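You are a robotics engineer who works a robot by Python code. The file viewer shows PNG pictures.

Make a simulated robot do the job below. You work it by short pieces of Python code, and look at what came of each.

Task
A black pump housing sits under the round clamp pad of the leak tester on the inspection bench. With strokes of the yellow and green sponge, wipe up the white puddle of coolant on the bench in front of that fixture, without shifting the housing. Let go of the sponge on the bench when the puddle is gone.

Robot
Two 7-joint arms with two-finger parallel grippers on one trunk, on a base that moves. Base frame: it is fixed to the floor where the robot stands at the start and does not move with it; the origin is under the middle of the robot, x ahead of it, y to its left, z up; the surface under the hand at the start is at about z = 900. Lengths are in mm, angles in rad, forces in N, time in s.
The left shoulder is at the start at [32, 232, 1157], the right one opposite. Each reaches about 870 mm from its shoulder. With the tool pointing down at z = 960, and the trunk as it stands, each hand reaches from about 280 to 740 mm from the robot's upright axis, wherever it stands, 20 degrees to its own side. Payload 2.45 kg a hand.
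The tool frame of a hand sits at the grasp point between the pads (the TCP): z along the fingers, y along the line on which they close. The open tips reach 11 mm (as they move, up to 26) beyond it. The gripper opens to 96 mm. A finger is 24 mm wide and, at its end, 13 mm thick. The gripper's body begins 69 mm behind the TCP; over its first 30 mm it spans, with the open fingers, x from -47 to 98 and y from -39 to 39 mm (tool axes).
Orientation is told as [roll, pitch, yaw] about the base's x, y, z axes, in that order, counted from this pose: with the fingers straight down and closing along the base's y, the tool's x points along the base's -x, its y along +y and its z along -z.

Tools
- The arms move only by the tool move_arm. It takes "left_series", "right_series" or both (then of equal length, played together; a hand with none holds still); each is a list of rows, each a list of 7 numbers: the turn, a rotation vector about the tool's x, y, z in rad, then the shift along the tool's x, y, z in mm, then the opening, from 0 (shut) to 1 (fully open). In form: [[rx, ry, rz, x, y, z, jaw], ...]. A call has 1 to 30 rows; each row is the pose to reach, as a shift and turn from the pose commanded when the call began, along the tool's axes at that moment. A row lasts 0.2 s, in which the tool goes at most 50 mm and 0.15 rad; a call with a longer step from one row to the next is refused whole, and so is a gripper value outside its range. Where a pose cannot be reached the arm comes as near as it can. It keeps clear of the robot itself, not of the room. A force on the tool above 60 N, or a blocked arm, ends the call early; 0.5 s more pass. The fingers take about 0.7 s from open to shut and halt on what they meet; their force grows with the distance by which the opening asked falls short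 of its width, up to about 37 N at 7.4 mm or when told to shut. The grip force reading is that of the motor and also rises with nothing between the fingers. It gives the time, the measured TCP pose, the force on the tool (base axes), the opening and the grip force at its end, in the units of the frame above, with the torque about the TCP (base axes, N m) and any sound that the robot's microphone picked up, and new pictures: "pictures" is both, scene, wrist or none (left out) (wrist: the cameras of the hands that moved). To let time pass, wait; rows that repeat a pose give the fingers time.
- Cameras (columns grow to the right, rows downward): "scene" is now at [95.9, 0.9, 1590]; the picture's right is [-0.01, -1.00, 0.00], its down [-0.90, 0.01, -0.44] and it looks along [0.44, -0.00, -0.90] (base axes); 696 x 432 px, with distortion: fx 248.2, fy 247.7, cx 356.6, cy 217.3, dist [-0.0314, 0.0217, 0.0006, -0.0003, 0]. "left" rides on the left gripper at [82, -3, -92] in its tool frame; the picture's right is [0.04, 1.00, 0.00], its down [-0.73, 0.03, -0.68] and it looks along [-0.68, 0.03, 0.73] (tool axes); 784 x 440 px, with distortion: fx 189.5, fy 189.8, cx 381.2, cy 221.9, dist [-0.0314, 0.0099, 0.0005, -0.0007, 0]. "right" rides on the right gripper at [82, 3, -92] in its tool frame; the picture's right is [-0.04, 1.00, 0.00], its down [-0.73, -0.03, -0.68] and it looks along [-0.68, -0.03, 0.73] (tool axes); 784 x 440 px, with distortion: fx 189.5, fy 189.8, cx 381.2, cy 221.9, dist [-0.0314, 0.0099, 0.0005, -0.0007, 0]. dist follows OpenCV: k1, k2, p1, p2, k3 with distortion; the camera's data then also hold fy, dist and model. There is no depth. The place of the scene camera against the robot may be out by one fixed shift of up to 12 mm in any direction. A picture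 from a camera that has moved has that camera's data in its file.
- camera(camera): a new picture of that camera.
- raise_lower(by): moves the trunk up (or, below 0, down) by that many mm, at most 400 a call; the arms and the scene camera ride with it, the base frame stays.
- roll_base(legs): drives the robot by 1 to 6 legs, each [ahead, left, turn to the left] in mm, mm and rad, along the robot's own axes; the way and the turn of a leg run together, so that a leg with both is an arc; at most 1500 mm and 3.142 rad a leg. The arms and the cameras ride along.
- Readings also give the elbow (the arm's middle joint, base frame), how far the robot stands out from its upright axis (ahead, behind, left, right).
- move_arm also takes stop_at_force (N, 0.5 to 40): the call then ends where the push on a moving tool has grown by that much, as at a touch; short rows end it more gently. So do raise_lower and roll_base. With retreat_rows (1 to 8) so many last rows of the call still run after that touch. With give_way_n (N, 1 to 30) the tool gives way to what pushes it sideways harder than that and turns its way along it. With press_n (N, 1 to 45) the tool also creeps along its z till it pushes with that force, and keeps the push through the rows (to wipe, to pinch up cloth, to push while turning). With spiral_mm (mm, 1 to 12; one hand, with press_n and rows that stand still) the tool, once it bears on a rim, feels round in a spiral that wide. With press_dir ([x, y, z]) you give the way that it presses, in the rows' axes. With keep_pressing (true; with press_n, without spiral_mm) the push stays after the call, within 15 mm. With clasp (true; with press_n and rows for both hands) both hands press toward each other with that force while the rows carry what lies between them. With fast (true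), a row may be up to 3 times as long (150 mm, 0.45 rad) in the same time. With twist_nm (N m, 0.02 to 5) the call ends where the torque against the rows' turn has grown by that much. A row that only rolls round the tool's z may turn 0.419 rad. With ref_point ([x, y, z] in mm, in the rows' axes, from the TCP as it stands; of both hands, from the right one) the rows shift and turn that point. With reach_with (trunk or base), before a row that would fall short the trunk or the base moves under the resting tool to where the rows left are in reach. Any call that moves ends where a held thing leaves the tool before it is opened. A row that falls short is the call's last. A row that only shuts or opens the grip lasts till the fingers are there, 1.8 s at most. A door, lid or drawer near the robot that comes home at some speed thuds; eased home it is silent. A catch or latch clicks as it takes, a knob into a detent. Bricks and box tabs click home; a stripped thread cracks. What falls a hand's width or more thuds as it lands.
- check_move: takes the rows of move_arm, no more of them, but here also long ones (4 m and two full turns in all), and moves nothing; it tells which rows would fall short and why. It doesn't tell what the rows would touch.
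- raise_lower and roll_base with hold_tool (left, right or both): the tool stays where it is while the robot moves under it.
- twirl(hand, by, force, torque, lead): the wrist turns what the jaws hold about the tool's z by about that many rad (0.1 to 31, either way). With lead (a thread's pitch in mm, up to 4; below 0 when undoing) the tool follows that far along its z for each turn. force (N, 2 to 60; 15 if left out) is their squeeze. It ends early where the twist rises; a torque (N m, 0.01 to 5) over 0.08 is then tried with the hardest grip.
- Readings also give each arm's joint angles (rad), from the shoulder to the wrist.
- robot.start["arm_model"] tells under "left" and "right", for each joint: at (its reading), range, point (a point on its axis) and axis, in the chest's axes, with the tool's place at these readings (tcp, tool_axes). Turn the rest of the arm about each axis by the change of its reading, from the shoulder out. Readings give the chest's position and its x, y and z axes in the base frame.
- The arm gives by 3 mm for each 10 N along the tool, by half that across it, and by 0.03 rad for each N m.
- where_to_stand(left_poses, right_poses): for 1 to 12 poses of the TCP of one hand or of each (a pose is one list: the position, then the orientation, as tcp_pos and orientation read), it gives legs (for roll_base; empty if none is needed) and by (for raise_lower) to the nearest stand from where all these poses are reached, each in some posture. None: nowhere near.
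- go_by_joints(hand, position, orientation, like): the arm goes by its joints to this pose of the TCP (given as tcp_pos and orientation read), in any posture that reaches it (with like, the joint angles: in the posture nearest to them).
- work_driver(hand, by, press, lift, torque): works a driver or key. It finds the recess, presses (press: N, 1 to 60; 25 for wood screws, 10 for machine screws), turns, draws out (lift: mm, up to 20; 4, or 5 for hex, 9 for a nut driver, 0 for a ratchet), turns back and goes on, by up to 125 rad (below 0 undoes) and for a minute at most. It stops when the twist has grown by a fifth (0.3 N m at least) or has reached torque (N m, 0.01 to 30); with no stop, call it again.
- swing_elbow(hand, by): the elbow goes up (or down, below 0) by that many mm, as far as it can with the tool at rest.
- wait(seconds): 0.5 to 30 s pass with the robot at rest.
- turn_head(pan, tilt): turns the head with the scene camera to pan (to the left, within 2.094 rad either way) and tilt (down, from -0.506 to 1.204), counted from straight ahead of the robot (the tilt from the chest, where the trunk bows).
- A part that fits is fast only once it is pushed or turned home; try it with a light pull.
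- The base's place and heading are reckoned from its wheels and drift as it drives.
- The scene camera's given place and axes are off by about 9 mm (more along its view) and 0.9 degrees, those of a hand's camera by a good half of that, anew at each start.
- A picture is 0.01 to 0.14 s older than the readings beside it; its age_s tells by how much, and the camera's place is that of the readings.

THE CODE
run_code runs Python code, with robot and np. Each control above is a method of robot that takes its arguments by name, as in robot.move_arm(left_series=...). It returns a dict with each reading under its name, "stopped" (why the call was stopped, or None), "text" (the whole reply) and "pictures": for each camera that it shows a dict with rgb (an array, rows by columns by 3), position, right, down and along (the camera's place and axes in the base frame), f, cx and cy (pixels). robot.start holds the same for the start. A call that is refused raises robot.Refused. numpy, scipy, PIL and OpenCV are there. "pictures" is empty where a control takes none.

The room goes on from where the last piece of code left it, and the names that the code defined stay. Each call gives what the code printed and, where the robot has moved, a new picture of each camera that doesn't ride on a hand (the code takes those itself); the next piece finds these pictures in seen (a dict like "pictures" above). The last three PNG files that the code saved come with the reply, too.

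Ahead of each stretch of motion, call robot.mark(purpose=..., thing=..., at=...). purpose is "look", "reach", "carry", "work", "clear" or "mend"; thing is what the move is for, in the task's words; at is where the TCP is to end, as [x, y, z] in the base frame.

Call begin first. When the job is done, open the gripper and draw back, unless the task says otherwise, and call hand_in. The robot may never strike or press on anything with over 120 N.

Request:
begin()

```text
The code runs in /workdir/runs/start0.
time: 0.0
left_tcp_pos: [449.4, 435.9, 1188.0]
left_orientation: [-0.001, 0.0, 0.001]
left_ft_force: [1.7, 0.1, -0.9]
left_torque: [-0.04, -0.03, -0.01]
left_finger_gap: 96.1
left_grip_force: 0.1
left_joint angles: [1.946, -0.298, 1.276, 1.529, 1.264, 1.955, 1.805]
left_elbow: [346.3, 159.8, 1270.7]
right_tcp_pos: [384.0, -15.6, 1194.8]
right_orientation: [0.0, 0.003, -0.001]
right_ft_force: [-0.2, 0.3, 0.7]
right_torque: [0.01, -0.03, -0.02]
right_finger_gap: 96.0
right_grip_force: 0.0
right_joint angles: [1.902, 0.278, -1.14, 1.723, -1.203, 2.009, -1.555]
right_elbow: [352.0, -298.6, 1261.6]
trunk travel left (down, up): [-325.0, 242.0]
robot x, y, heading: [-0.5, -2.0, -0.001]
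stands out: [497.0, 276.0, 505.0, 368.0]
chest position: [15.8, 1.4, 1156.6]
chest axes: [[0.9981, -0.0001, -0.061], [0.0, 1.0, -0.0008], [0.061, 0.0008, 0.9981]]
head pan, tilt: [-0.005, 1.115]
at 0 s; pictures: scene
```

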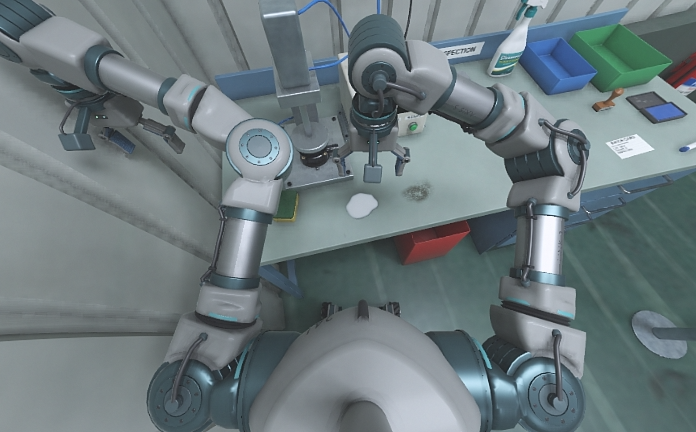

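```python
import numpy as np, cv2
from PIL import Image
print(robot.start.keys())
print(robot.start['arm_model'])
pics={}
for c in ['scene','left','right']:
    r=robot.camera(camera=c)
    p=r['pictures'][c]
    pics[c]=p
    print(c,{k:v for k,v in p.items() if k!='rgb'})
im=Image.fromarray(pics['scene']['rgb']).crop((200,80,480,280)).resize((1400,1000),Image.LANCZOS); im.save('s.png')
Image.fromarray(pics['left']['rgb']).resize((1568,880),Image.LANCZOS).save('l.png')
Image.fromarray(pics['right']['rgb']).resize((1568,880),Image.LANCZOS).save('r.png')
```

```text
dict_keys(['stopped', 'text', 'time', 'left_tcp_pos', 'left_orientation', 'left_ft_force', 'left_torque', 'left_finger_gap', 'left_grip_force', 'left_joint angles', 'left_elbow', 'right_tcp_pos', 'right_orientation', 'right_ft_force', 'right_torque', 'right_finger_gap', 'right_grip_force', 'right_joint angles', 'right_elbow', 'trunk travel left (down, up)', 'robot x, y, heading', 'stands out', 'chest position', 'chest axes', 'head pan, tilt', 'pictures', 'arm_model'])
{'left': {'at': [1.94657, -0.29845, 1.27653, 1.52891, 1.26362, 1.95494, 1.80484], 'range': [[-1.15192, 2.96706], [-0.40143, 2.56563], [-2.56563, 2.56563], [0.03491, 2.51327], [-2.86234, 2.86234], [-2.00713, 2.00713], [-3.00197, 3.00197]], 'point': [[14.8, 160.4, 1.2], [14.8, 231.4, 1.2], [106.2, 201.1, 37.7], [324.1, 158.3, 134.3], [370.2, 239.5, 184.0], [411.3, 433.7, 267.8], [414.9, 433.7, 212.9]], 'axis': [[0.0001, -1.0, -0.0008], [-0.3712, -0.0008, 0.9286], [-0.8875, 0.2943, -0.3545], [-0.4344, -0.2779, 0.8568], [-0.1906, -0.9013, -0.389], [-0.9704, 0.2328, -0.0637], [-0.0657, -0.001, 0.9978]], 'slides': [False, False, False, False, False, False, False], 'tcp': [424.8, 433.9, 61.7], 'tool_axes': [[-0.9978, 0.0008, -0.0657], [0.0007, 1.0, 0.001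], [0.0657, 0.001, -0.9978]]}, 'right': {'at': [1.90223, 0.27768, -1.13987, 1.72299, -1.20253, 2.00957, -1.55526], 'range': [[-1.15192, 2.96706], [-0.40143, 2.56563], [-2.56563, 2.56563], [0.03491, 2.51327], [-2.86234, 2.86234], [-2.00713, 2.00713], [-3.00197, 3.00197]], 'point': [[14.8, -162.4, 0.9], [14.8, -233.4, 0.9], [108.3, -261.6, 33.5], [329.4, -300.9, 124.1], [353.0, -213.4, 178.7], [344.1, -18.5, 270.0], [347.6, -18.4, 215.1]], 'axis': [[0.0001, -1.0, -0.0008], [0.3296, 0.0008, -0.9441], [0.908, -0.2743, 0.3167], [-0.4075, -0.4025, 0.8197], [-0.0413, 0.9049, 0.4237], [-0.9978, -0.0154, -0.0644], [0.0644, 0.0008, -0.9979]], 'slides': [False, False, False, False, False, False, False], 'tcp': [357.4, -18.3, 63.8], 'tool_axes': [[-0.9979, 0.0, -0.0644], [0.0, 1.0, 0.0008], [0.0644, 0.0008, -0.9979]]}}
scene {'position': array([9.59e+01, 9.00e-01, 1.59e+03]), 'right': array([-6.1e-03, -1.0e+00,  9.0e-04]), 'down': array([-0.8999,  0.0051, -0.4361]), 'along': array([ 0.4361, -0.0034, -0.8999]), 'f': 248.2, 'cx': 356.6, 'cy': 217.3, 'fy': 247.7, 'dist': array([-0.0314,  0.0217,  0.0006, -0.0003,  0.    ]), 'model': 'radial', 'age_s': 0.046}
left {'position': array([ 368.1,  431.7, 1279.3]), 'right': array([-0.0387,  0.9992, -0.0019]), 'down': array([0.7344, 0.0298, 0.6781]), 'along': array([ 0.6776,  0.0248, -0.735 ]), 'f': 189.5, 'cx': 381.2, 'cy': 221.9, 'fy': 189.8, 'dist': array([-0.0314,  0.0099,  0.0005, -0.0007,  0.    ]), 'model': 'radial', 'age_s': 0.031}
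right {'position': array([ 303. ,  -12.5, 1288.8]), 'right': array([ 3.990e-02,  9.992e-01, -7.000e-04]), 'down': array([ 0.7338, -0.0288,  0.6789]), 'along': array([ 0.6783, -0.0276, -0.7343]), 'f': 189.5, 'cx': 381.2, 'cy': 221.9, 'fy': 189.8, 'dist': array([-0.0314,  0.0099,  0.0005, -0.0007,  0.    ]), 'model': 'radial', 'age_s': 0.044}
at 0 s; pictures: s.png, l.png, r.png
```

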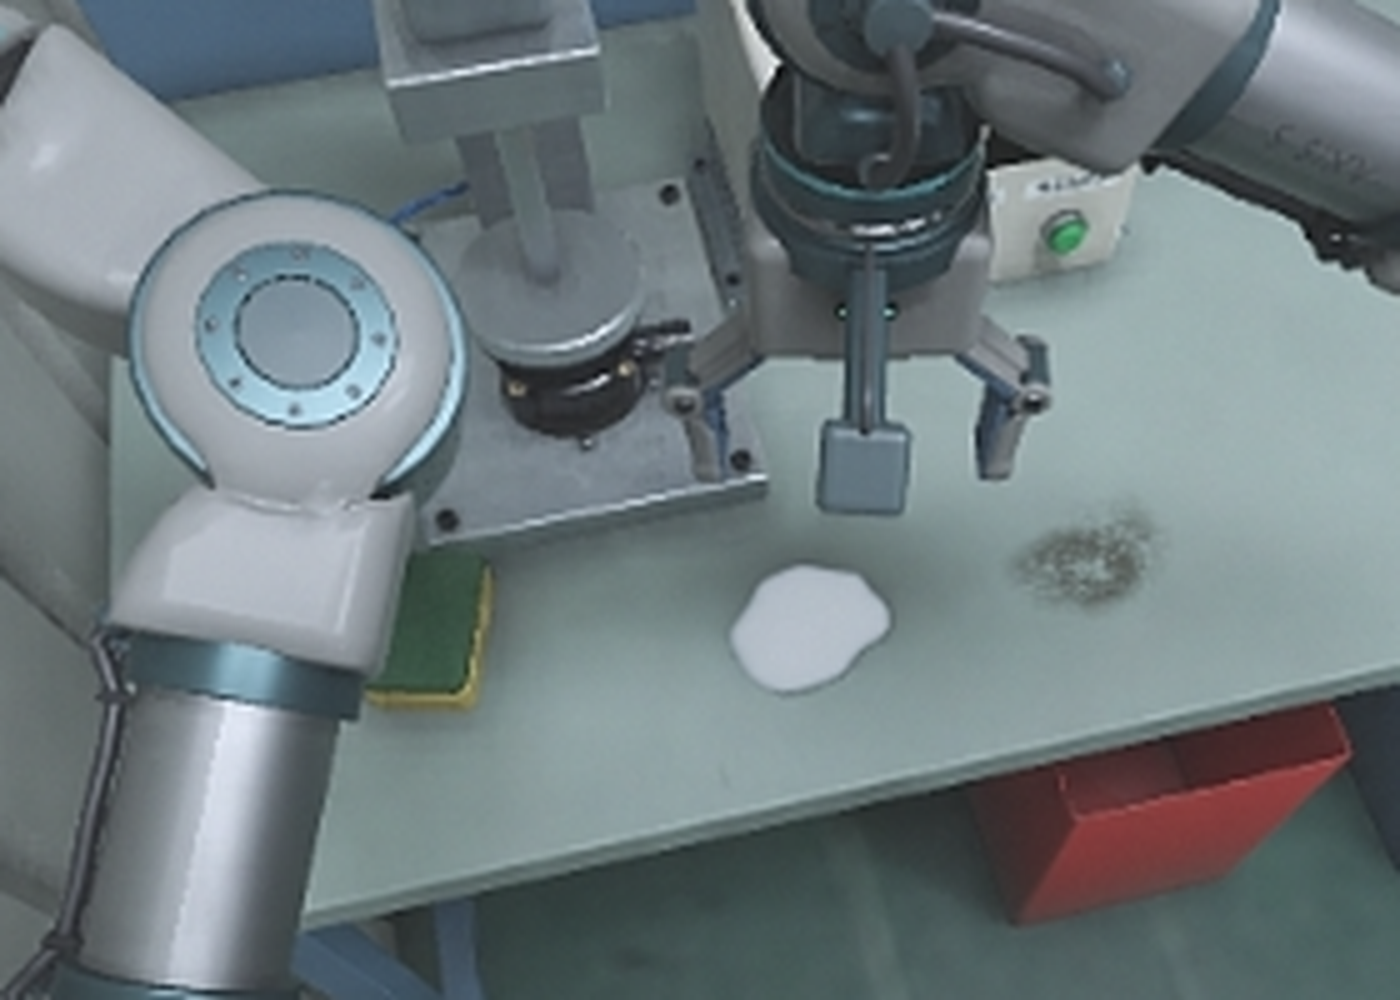

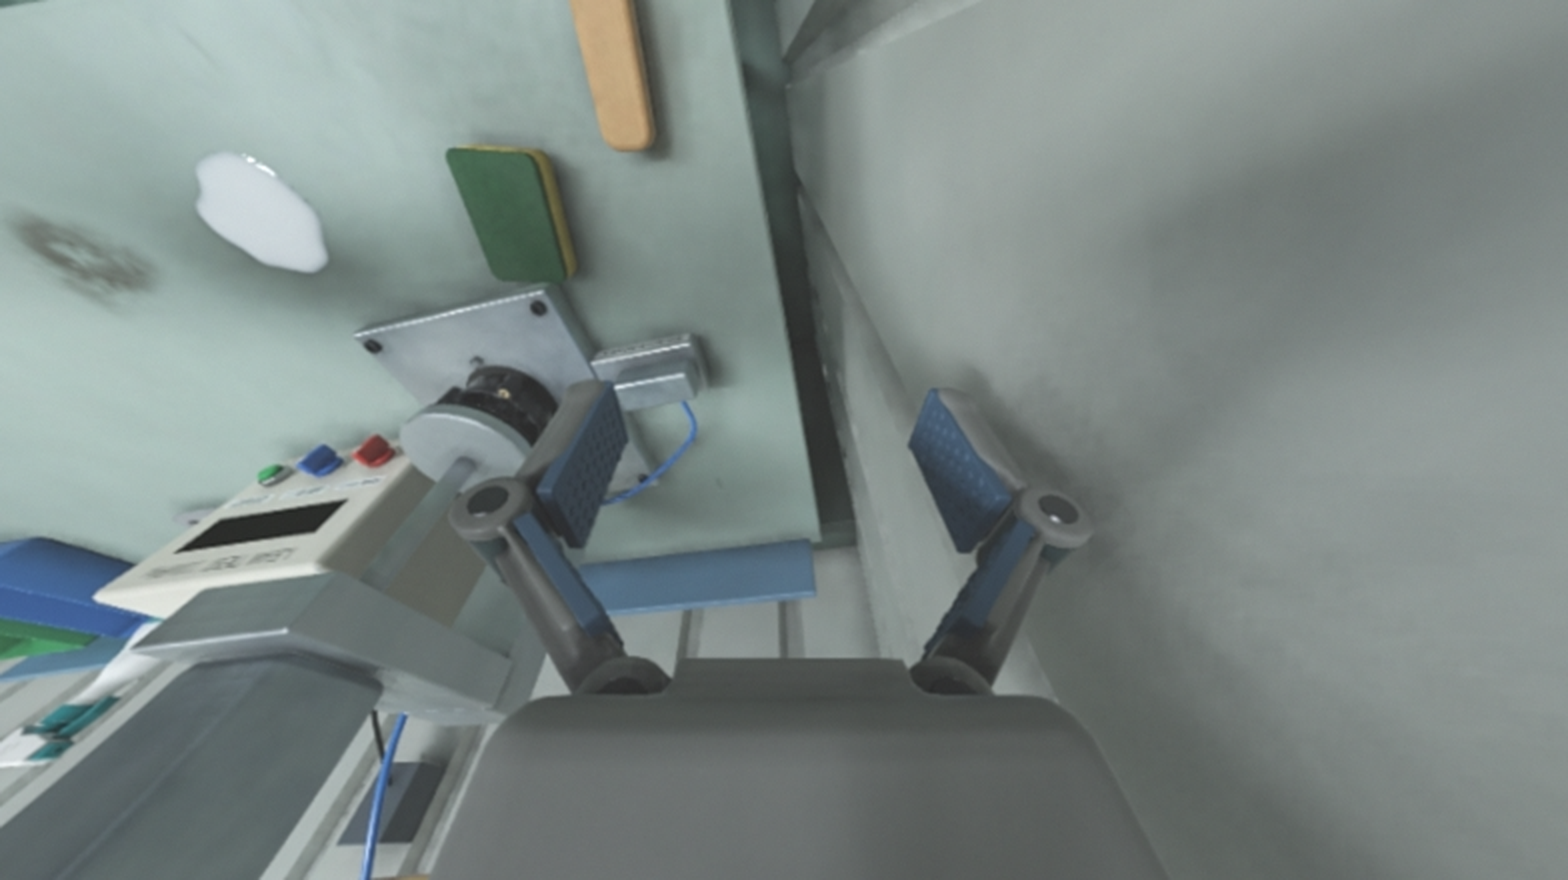

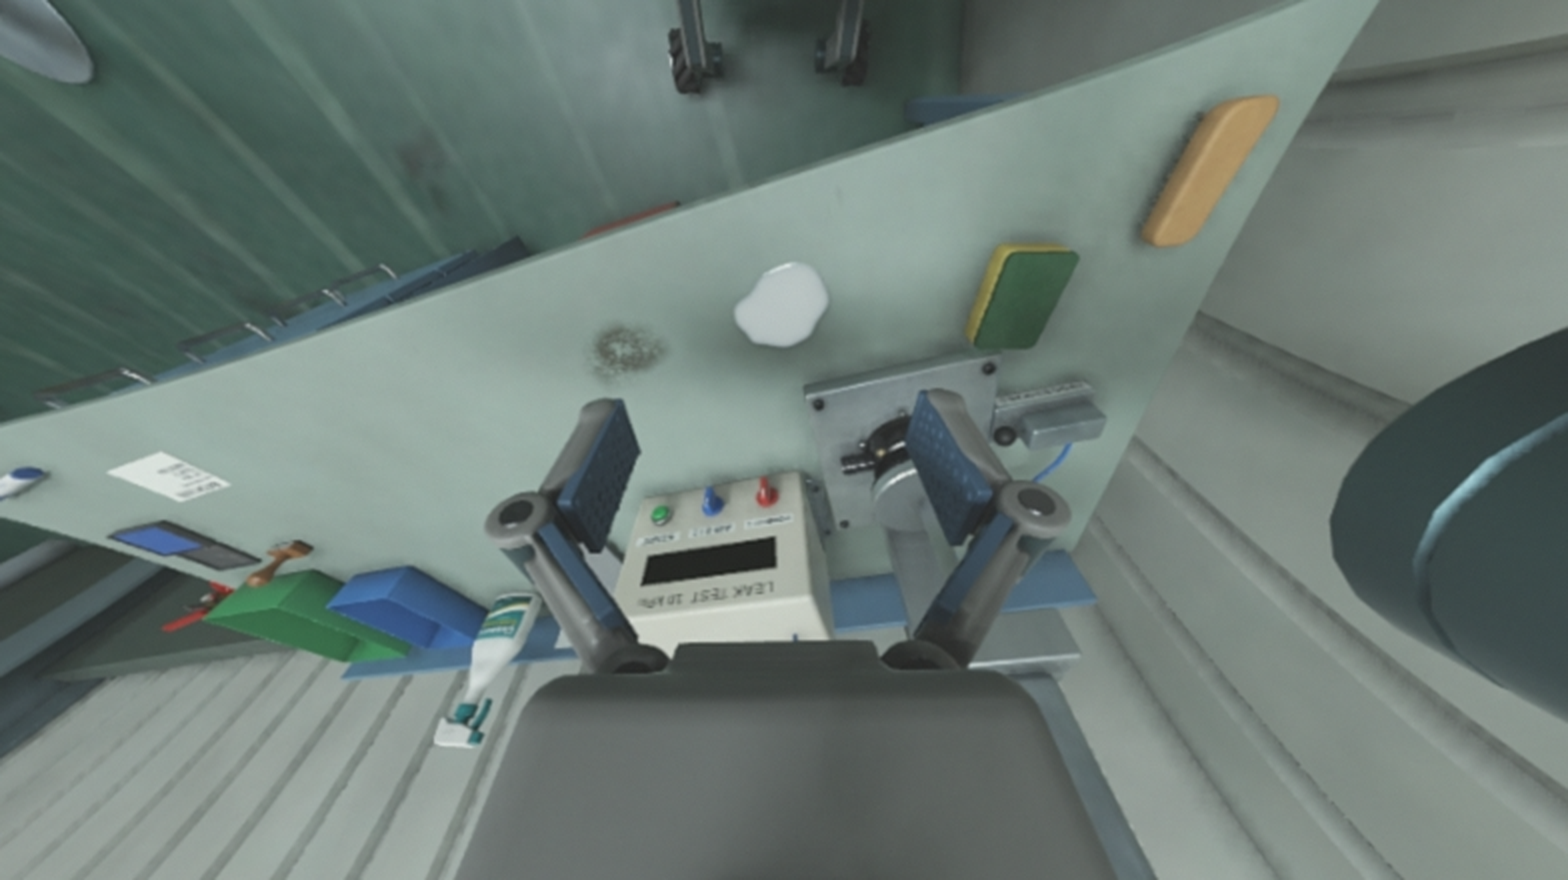

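```python
def ray(p,u,v):
    K=np.array([[p['f'],0,p['cx']],[0,p['fy'],p['cy']],[0,0,1.]])
    x,y=cv2.undistortPointsIter(np.array([[[u,v]]],float),K,np.array(p['dist'],float),None,None,(3,100,1e-9))[0,0]
    d=x*p['right']+y*p['down']+p['along']
    return np.array(p['position'],float),d/np.linalg.norm(d)
def onz(p,u,v,z):
    o,d=ray(p,u,v); return o+d*(z-o[2])/d[2]
def tri(obs):
    A=np.zeros((3,3));b=np.zeros(3);rs=[]
    for p,u,v in obs:
        o,d=ray(p,u,v);M=np.eye(3)-np.outer(d,d);A+=M;b+=M@o;rs.append((o,M))
    X=np.linalg.solve(A,b)
    return X,[round(float(np.linalg.norm(M@(X-o))),1) for o,M in rs]
def proj(p,X):
    X=np.atleast_2d(X)-p['position']
    x=X@p['right']/(X@p['along']);y=X@p['down']/(X@p['along'])
    k1,k2,p1,p2,k3=p['dist'];r2=x*x+y*y;g=1+k1*r2+k2*r2**2+k3*r2**3
    xd=x*g+2*p1*x*y+p2*(r2+2*x*x);yd=y*g+p1*(r2+2*y*y)+2*p2*x*y
    return np.c_[xd*p['f']+p['cx'],yd*p['fy']+p['cy']]
from PIL import ImageDraw
def zoom(p,box,s,name,step=10):
    im=Image.fromarray(p['rgb']).crop(box).resize(((box[2]-box[0])*s,(box[3]-box[1])*s),Image.BICUBIC)
    d=ImageDraw.Draw(im)
    for u in range((box[0]//step+1)*step,box[2],step):
        x=(u+.5-box[0])*s; d.line([(x,0),(x,8)],fill='red'); d.text((x+2,8),str(u),fill='red')
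    for v in range((box[1]//step+1)*step,box[3],step):
        y=(v+.5-box[1])*s; d.line([(0,y),(8,y)],fill='red'); d.text((10,y-4),str(v),fill='red')
    im.save(name)
def ortho(p,z,xr=(250,700),yr=(-250,400),s=2,name=None):
    xs=np.arange(xr[1],xr[0],-1/s);ys=np.arange(yr[1],yr[0],-1/s)
    X,Y=np.meshgrid(xs,ys,indexing='ij')
    uv=proj(p,np.c_[X.ravel(),Y.ravel(),np.full(X.size,z)]).reshape(*X.shape,2).astype(np.float32)
    o=cv2.remap(p['rgb'],uv[...,0],uv[...,1],cv2.INTER_CUBIC)
    if name:
        im=Image.fromarray(o);d=ImageDraw.Draw(im)
        for x in range((xr[0]//50+1)*50,xr[1],50):
            d.text((2,(xr[1]-x)*s-5),str(x),fill='red')
            for y in range((yr[0]//50+1)*50,yr[1],50):
                a,b=(yr[1]-y)*s,(xr[1]-x)*s; d.line([(a-4,b),(a+4,b)],fill='red');d.line([(a,b-4),(a,b+4)],fill='red')
        for y in range((yr[0]//50+1)*50,yr[1],50): d.text(((yr[1]-y)*s-8,2),str(y),fill='red')
        im.save(name)
    return o
zoom(pics['scene'],(260,130,400,240),10,'s.png')
zoom(pics['left'],(80,50,340,210),6,'l.png')
zoom(pics['right'],(350,100,580,250),6,'r.png')
```

```text
at 0 s; pictures: s.png, l.png, r.png
```

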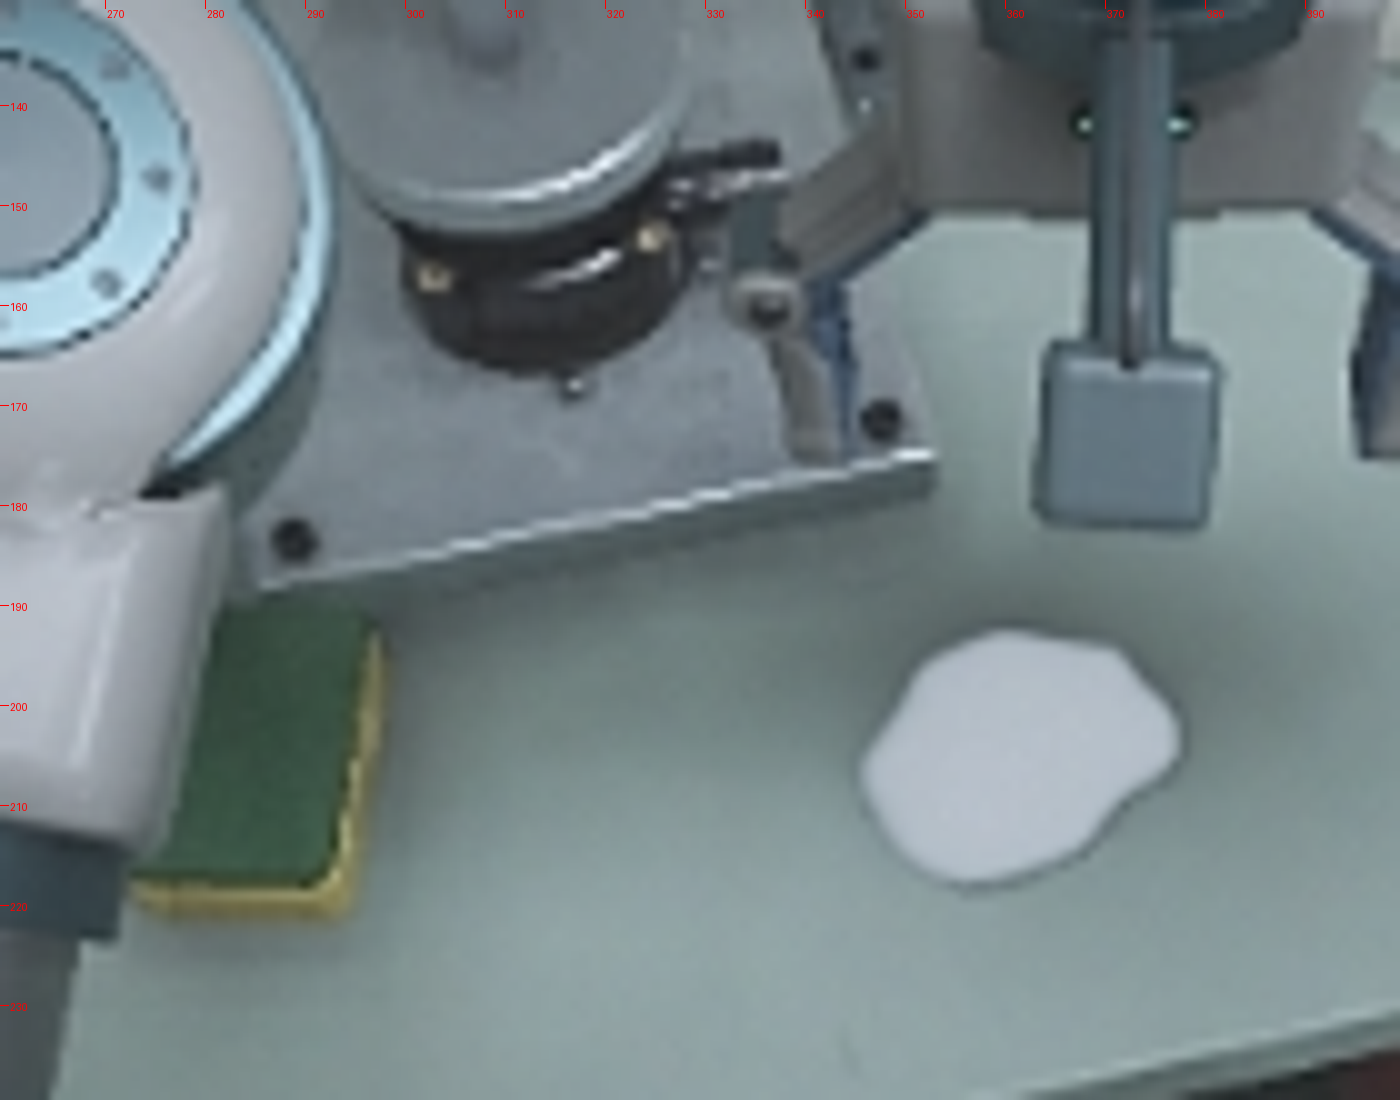

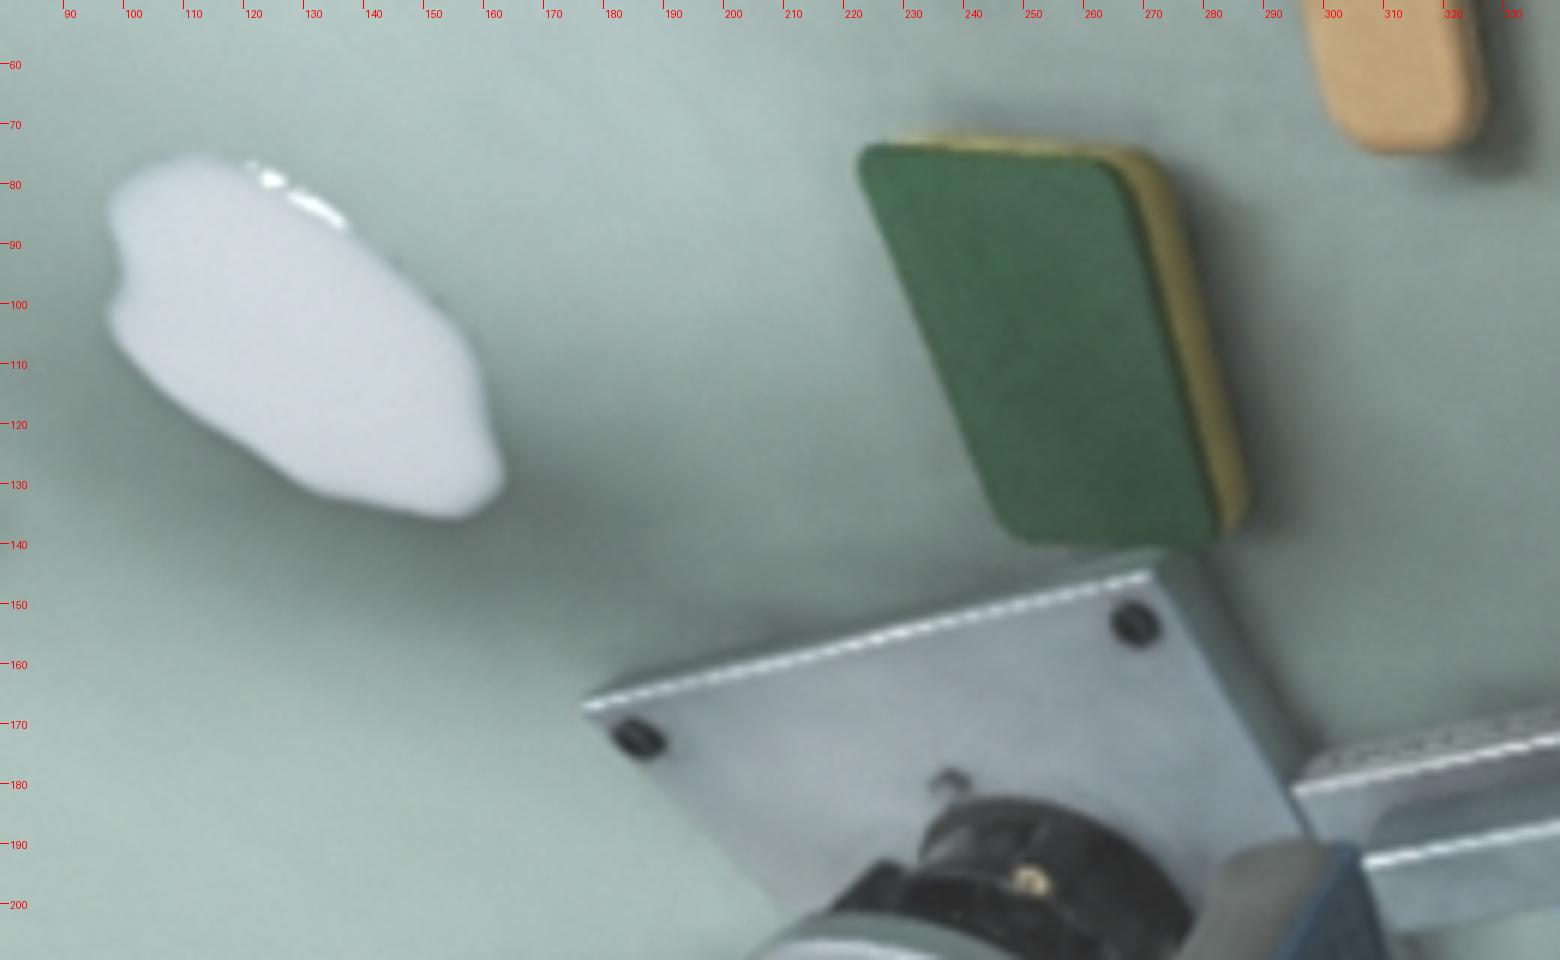

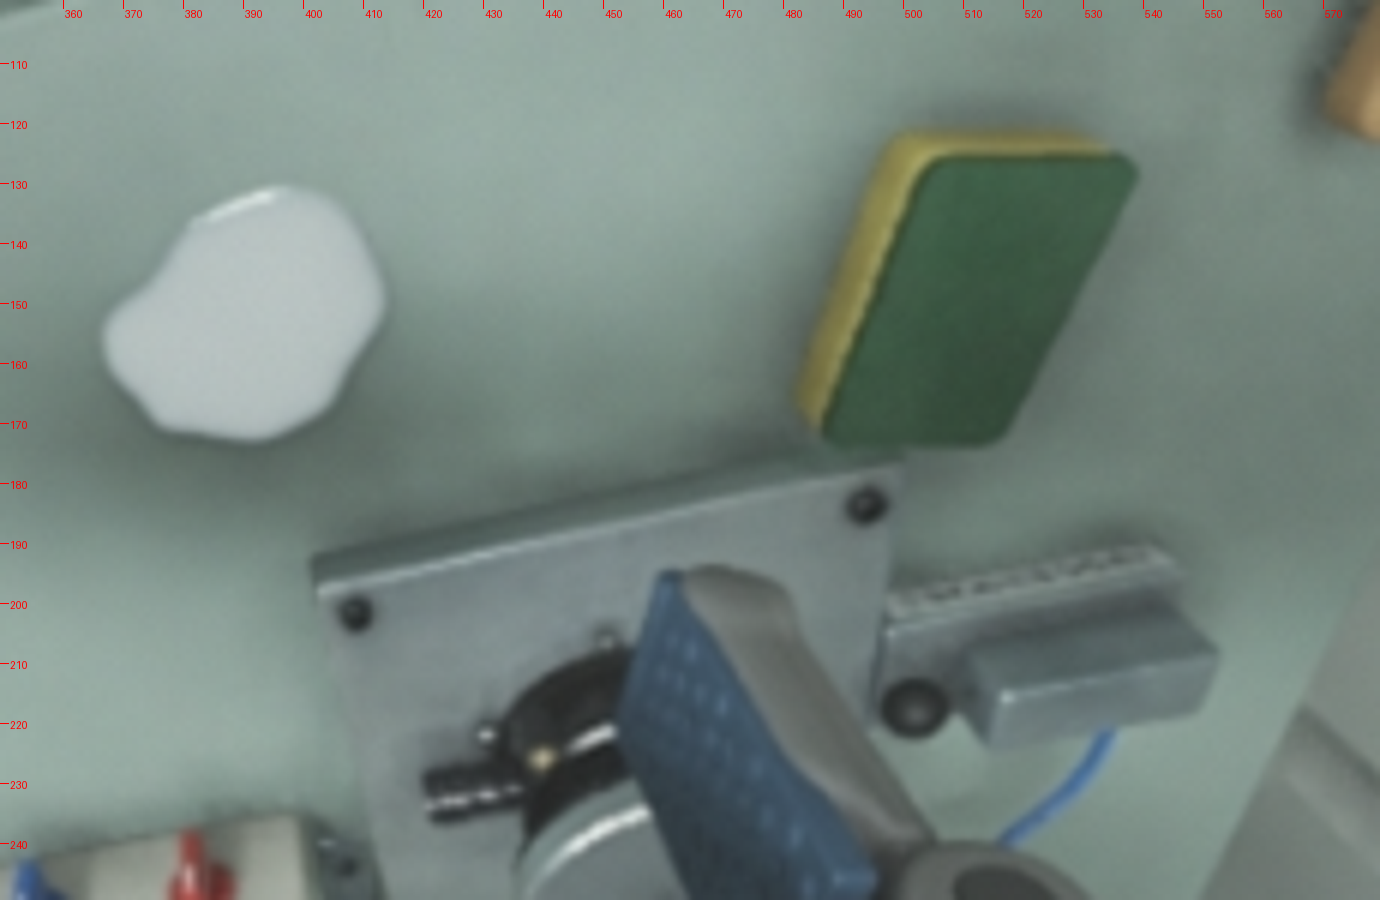

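```python
S,L,R=pics['scene'],pics['left'],pics['right']
def zp(box,s,x,y): return (box[0]+x/s-.5,box[1]+y/s-.5)
bs,bl,br=(260,130),(80,50),(350,100)
def o3(s=None,l=None,r=None):
    o=[]
    if s:o.append((S,*zp(bs,10,*s)))
    if l:o.append((L,*zp(bl,6,*l)))
    if r:o.append((R,*zp(br,6,*r)))
    return o
for n,a in dict(scrL=((294,540),(1135,624),(866,505)),scrR=((881,419),(639,739),(356,613)),pin=((573,387),(950,782),(606,640)),
   cornR=((935,455),(583,707),(320,593)),
   spNR=((325,885),(852,143),(925,155)),spNL=(None,(1120,158),(1148,153)),spFR=((378,610),(1008,540),(815,445)),spFL=(None,(1225,550),(1000,447)),
   pud=((1015,755),(305,338),(250,318))).items():
    print(n,np.round(tri(o3(*a))[0],1),tri(o3(*a))[1],'LR',np.round(tri(o3(None,a[1],a[2]))[0],1),tri(o3(None,a[1],a[2]))[1])
ortho(S,900,name='s.png');ortho(L,900,name='l.png');ortho(R,900,name='r.png');
```

```text
scrL [528.2 218.6 931.7] [9.5, 7.2, 5.0] LR [524.4 223.2 932.8] [3.3, 3.3]
scrR [572.   34.3 932.9] [10.2, 5.1, 7.0] LR [566.8  40.7 935.2] [1.4, 1.4]
pin [585.9 134.3 933.8] [9.6, 6.2, 6.2] LR [581.3 139.7 935.9] [2.8, 2.8]
cornR [562.6  18.7 929.2] [10.7, 5.1, 8.4] LR [557.4  26.8 933.2] [2.1, 2.1]
spNR [407.2 194.1 934.1] [8.0, 7.3, 3.7] LR [404.7 198.2 934.4] [3.8, 3.8]
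spNL [405.5 263.1 935.4] [3.9, 3.9] LR [405.5 263.1 935.4] [3.9, 3.9]
spFR [501.9 190.  933.4] [9.8, 6.9, 5.9] LR [498.4 195.5 935. ] [3.2, 3.2]
spFL [500.  260.1 935.7] [3.9, 3.9] LR [500.  260.1 935.7] [3.9, 3.9]
pud [461.9  -6.1 907.4] [11.6, 7.2, 7.5] LR [457.7   1.7 910.3] [3.1, 3.1]
at 0 s; pictures: s.png, l.png, r.png
```

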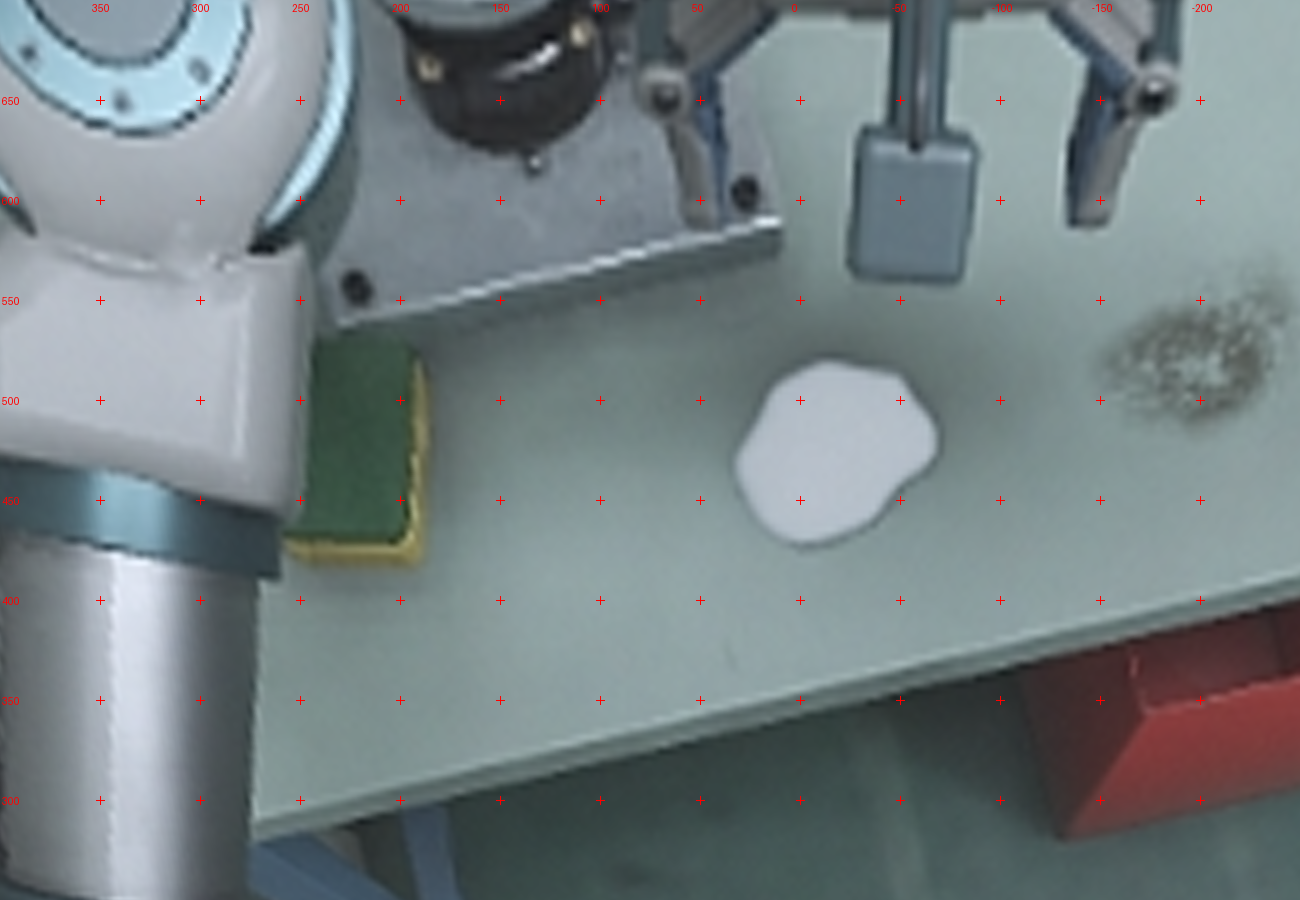

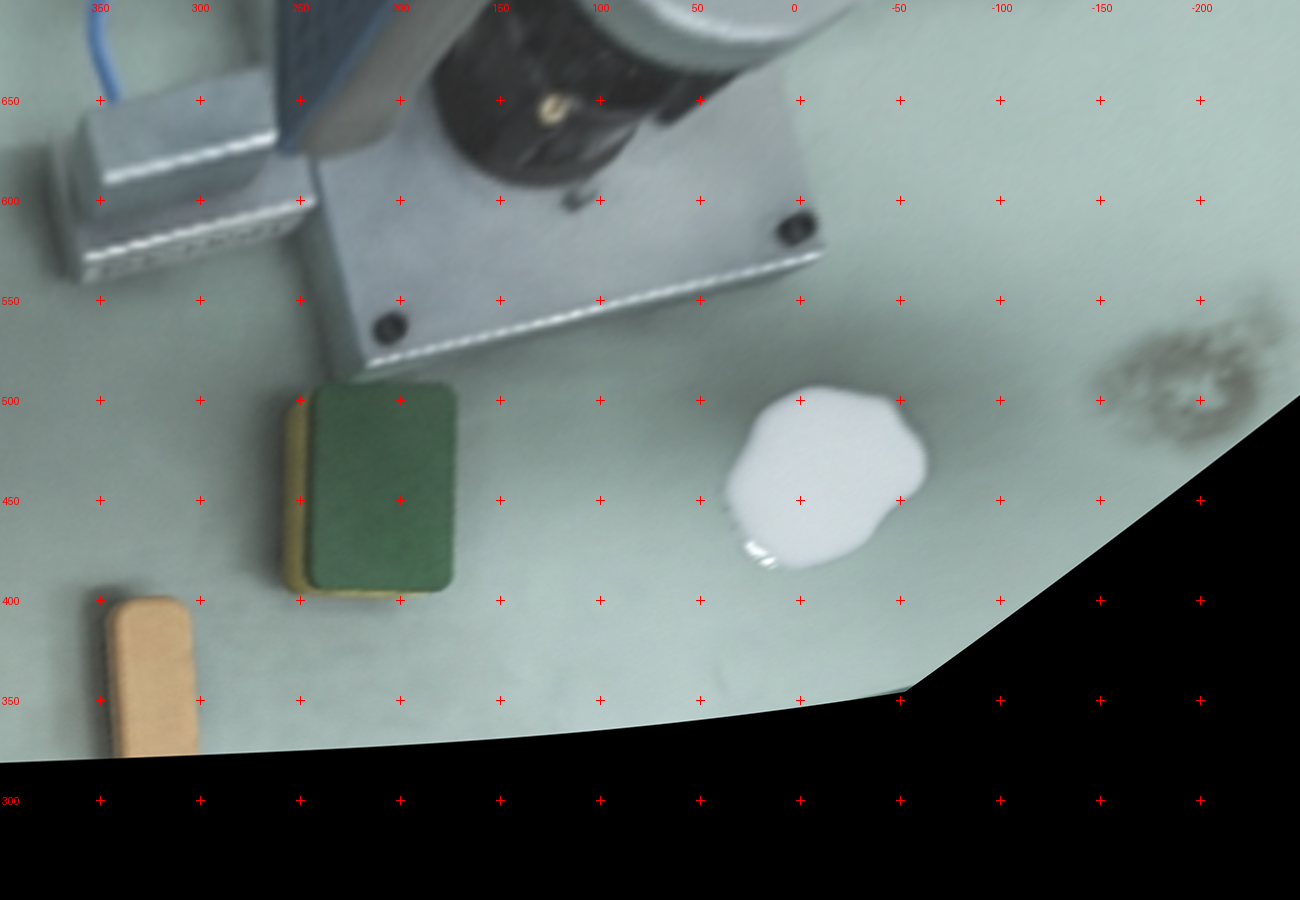

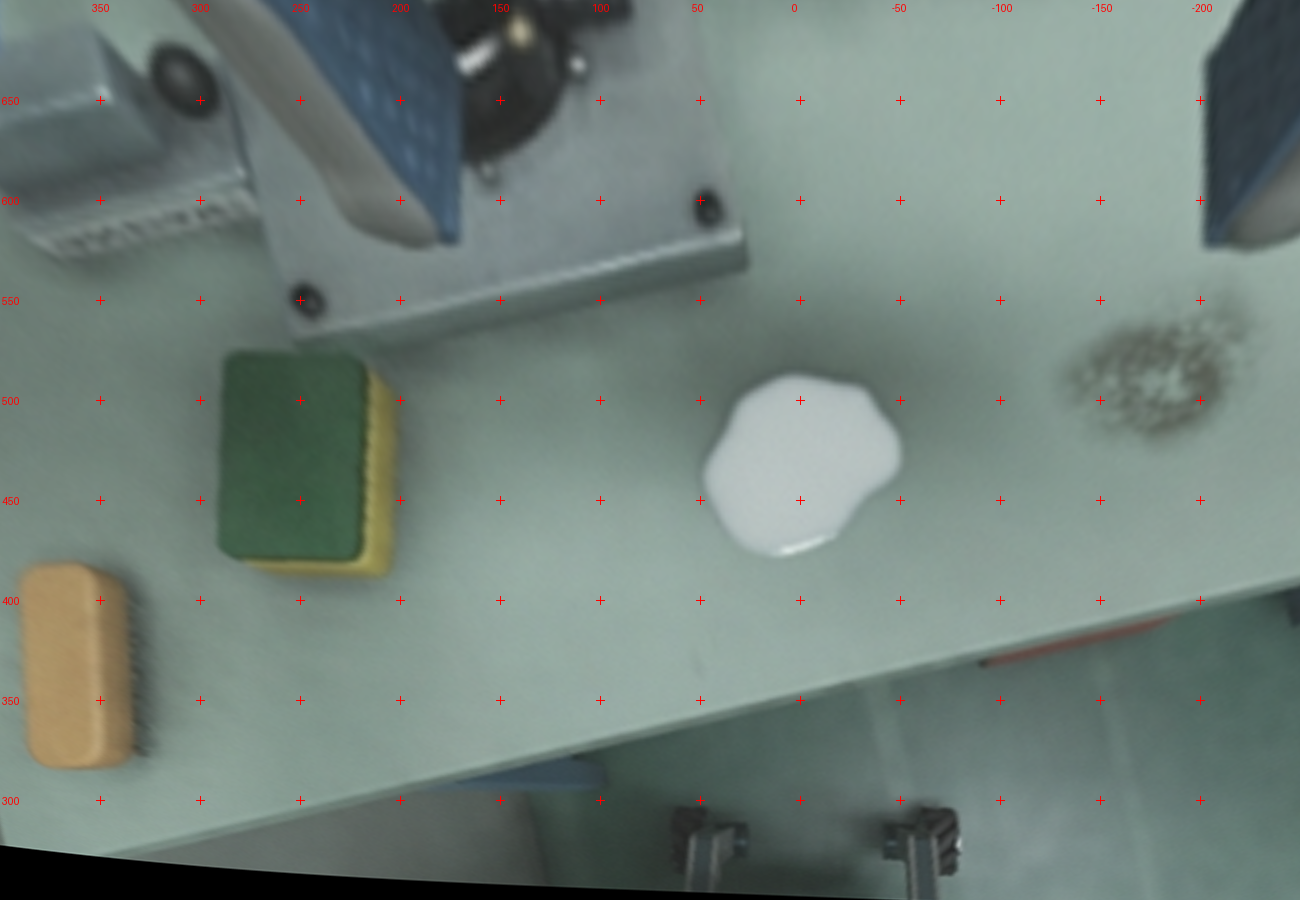

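```python
from scipy.spatial.transform import Rotation as Rot
R0=np.diag([-1.,1.,-1.])
def Rof(o): return Rot.from_euler('xyz',o).as_matrix()@R0
cmd={h:(np.array(robot.start[h+'_tcp_pos'],float),Rof(robot.start[h+'_orientation'])) for h in ['left','right']}
def rows(h,way,base=None):
    p0,Rm=base or cmd[h]
    return [[*map(float,Rot.from_matrix(Rm.T@Rof(o)).as_rotvec()),*map(float,Rm.T@(np.array(p,float)-p0)),float(j)] for p,o,j in way]
wayR=[((420,0,1080),(0,0,0),1),((445,60,1010),(0,0,0),1),((450,150,990),(0,0,0),1),((450,228,985),(0,0,0),1),((452,228,935),(0,0,0),1),((452,228,965),(0,0,0),.6),((440,90,960),(0,0,.24),.6),((440,90,935),(0,0,.24),.6),((500,-85,935),(0,0,.24),.6),((460,-95,935),(0,0,.24),.6)]
r=robot.check_move(right_series=rows('right',wayR)); print(r['text']); print(r.keys())
wayL=[((450,300,1080),(0,0,0),1),((450,228,1000),(0,0,0),1),((452,228,935),(0,0,0),1),((452,228,965),(0,0,0),.6),((440,90,960),(0,0,.24),.6),((440,90,935),(0,0,.24),.6),((500,-85,935),(0,0,.24),.6)]
r=robot.check_move(left_series=rows('left',wayL)); print(r['text'])
# overhang front corners (scene crop x5 from (200,80); left x2; right x2)
print(tri([(S,200+385/5,80+85/5),(L,288/2,632/2)]),tri([(S,200+598/5,80+48/5),(L,135/2,652/2)]))
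print('pad rod',tri([(S,200+545/5,80+275/5),(L,465/2,465/2)]))
print('green btn',tri([(S,200+1068/5,80+237/5),(L,268/2,472/2),(R,660/2,515/2)]))
print('red',tri([(L,373/2,448/2),(R,765/2,490/2)]))
```

```text
every row is in reach
dict_keys(['stopped', 'text', 'every row is in reach', 'pictures'])
left hand would fall short: row 2, 3, 4, 5, 6, 7 (row 2: joint 2, 3 at its end (1 is at the shoulder); short by 97.0 mm and 0.0 rad; another posture of the arm reaches the last pose; with reach_with the robot looks for a place from which the rows are in reach)
(array([ 592.32540916,  180.14788186, 1200.94120489]), [1.2, 1.2]) (array([ 615.64014525,   83.57017328, 1202.1323645 ]), [0.9, 0.9])
pad rod (array([ 651.64014763,  142.38681748, 1018.93318068]), [1.9, 1.9])
green btn (array([ 745.8635392 , -190.9138173 ,  955.36661034]), [10.2, 3.6, 11.0])
red (array([692.80849571, -24.72833234, 956.43536633]), [1.2, 1.2])
at 0 s; pictures: scene
```

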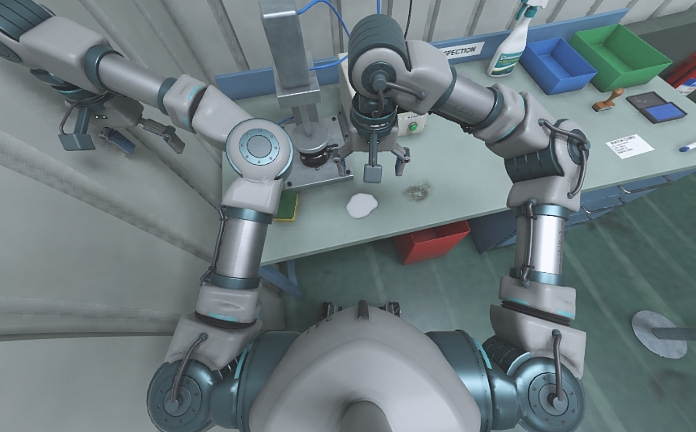

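```python
from scipy.interpolate import CubicSpline, PchipInterpolator
def path(h,way,n,jaw0=None,ease=True):
    # way: list of (pos, yaw, jaw) after the present commanded pose
    p0,Rm=cmd[h]; yaw0=Rot.from_matrix(Rm@R0.T).as_euler('xyz')[2]
    P=np.array([[*p0,yaw0,way[0][2] if jaw0 is None else jaw0]]+[[*p,y,j] for p,y,j in way],float)
    t=np.r_[0,np.cumsum(np.linalg.norm(np.diff(P[:,:3],axis=0),axis=1))]
    f=PchipInterpolator(t,P)
    tt=np.linspace(0,t[-1],400);Q=f(tt);s=np.r_[0,np.cumsum(np.linalg.norm(np.diff(Q[:,:3],axis=0),axis=1))]
    u=np.arange(1,n+1)/n
    if ease: u=0.35*u+0.65*(1-np.cos(np.pi*u))/2
    Q=f(np.interp(u*s[-1],s,tt))
    return [(q[:3],(0,0,q[3]),float(np.clip(q[4],0,1))) for q in Q]
def show(r):
    for k in ['stopped','time','right_tcp_pos','right_orientation','right_ft_force','right_torque','right_finger_gap','right_grip_force','right_elbow','left_elbow','left_tcp_pos','chest position']:
        print(k,r.get(k))
def go(h,way,**kw):
    r=robot.move_arm(**{h+'_series':rows(h,way)},**kw)
    if r['stopped'] is None and 'press_n' not in kw: cmd[h]=(np.array(way[-1][0],float),Rof(way[-1][1]))
    else: cmd[h]=(np.array(r[h+'_tcp_pos'],float),Rof(r[h+'_orientation']))
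    print(r['text'])
    return r
w=path('right',[((420,0,1080),0,1),((446,65,1012),0,1),((452,150,993),0.01,1),((452,226,988),0.015,1)],13)
print(np.round([x[0] for x in w]))
c=robot.check_move(right_series=rows('right',w));print(c['text'])
if c.get('every row is in reach'):
    robot.mark(purpose='reach',thing='yellow and green sponge',at=[452,228,935])
    r=go('right',w,pictures='wrist')
    R1=r['pictures']['right']
    Image.fromarray(R1['rgb']).resize((1568,880),Image.LANCZOS).save('r.png')
    ortho(R1,933,xr=(370,600),yr=(100,380),s=4,name='o.png')
```

```text
[[ 388.  -15. 1181.]
 [ 394.  -14. 1161.]
 [ 402.  -11. 1135.]
 [ 412.   -6. 1104.]
 [ 424.    4. 1070.]
 [ 435.   26. 1040.]
 [ 445.   57. 1016.]
 [ 449.   94. 1003.]
 [ 452.  131.  995.]
 [ 452.  163.  992.]
 [ 452.  191.  989.]
 [ 452.  212.  988.]
 [ 452.  226.  988.]]
every row is in reach
at 0 s; pictures: scene
```

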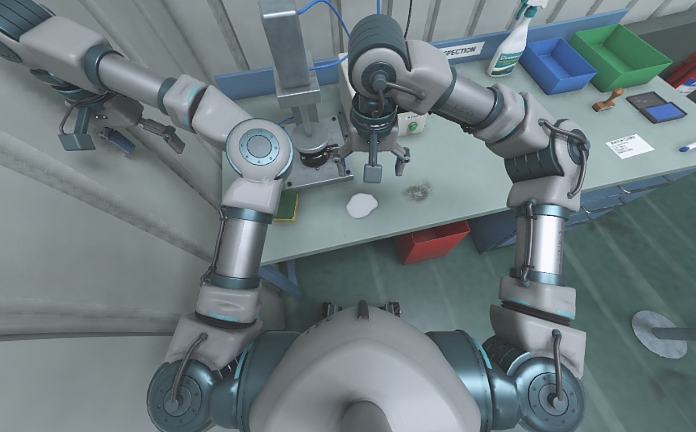

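```python
print(repr(c.get('every row is in reach')))
robot.mark(purpose='reach',thing='yellow and green sponge',at=[452,228,935])
r=go('right',w,pictures='wrist')
R1=r['pictures']['right']
Image.fromarray(R1['rgb']).resize((1568,880),Image.LANCZOS).save('r.png')
ortho(R1,933,xr=(370,600),yr=(100,380),s=4,name='o.png');
```

```text
''
time: 3.9
left_tcp_pos: [449.3, 435.9, 1187.9]
left_orientation: [-0.003, 0.0, -0.001]
left_ft_force: [-0.3, 0.7, 0.2]
left_torque: [-0.01, -0.02, -0.04]
left_finger_gap: 96.1
left_grip_force: 0.1
left_joint angles: [1.948, -0.302, 1.274, 1.531, 1.262, 1.958, 1.806]
left_elbow: [348.1, 159.6, 1270.6]
right_tcp_pos: [450.2, 225.0, 991.2]
right_orientation: [0.003, 0.001, 0.02]
right_ft_force: [0.1, 0.2, -0.3]
right_torque: [-0.01, 0.02, 0.02]
right_finger_gap: 96.0
right_grip_force: 0.0
right_joint angles: [1.758, -0.377, -1.602, 0.949, -1.431, 1.573, -1.836]
right_elbow: [337.6, -77.3, 1192.9]
right joints allow a turn about the tool's z of: [0.349, -1.047]
trunk travel left (down, up): [-325.0, 242.0]
robot x, y, heading: [-0.5, -2.0, -0.001]
stands out: [497.0, 276.0, 506.0, 302.0]
chest position: [16.2, 3.4, 1156.4]
chest axes: [[0.9981, -0.0001, -0.0614], [0.0, 1.0, -0.0025], [0.0614, 0.0025, 0.9981]]
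head pan, tilt: [-0.007, 1.115]
at 4 s; pictures: scene, r.png, o.png
```

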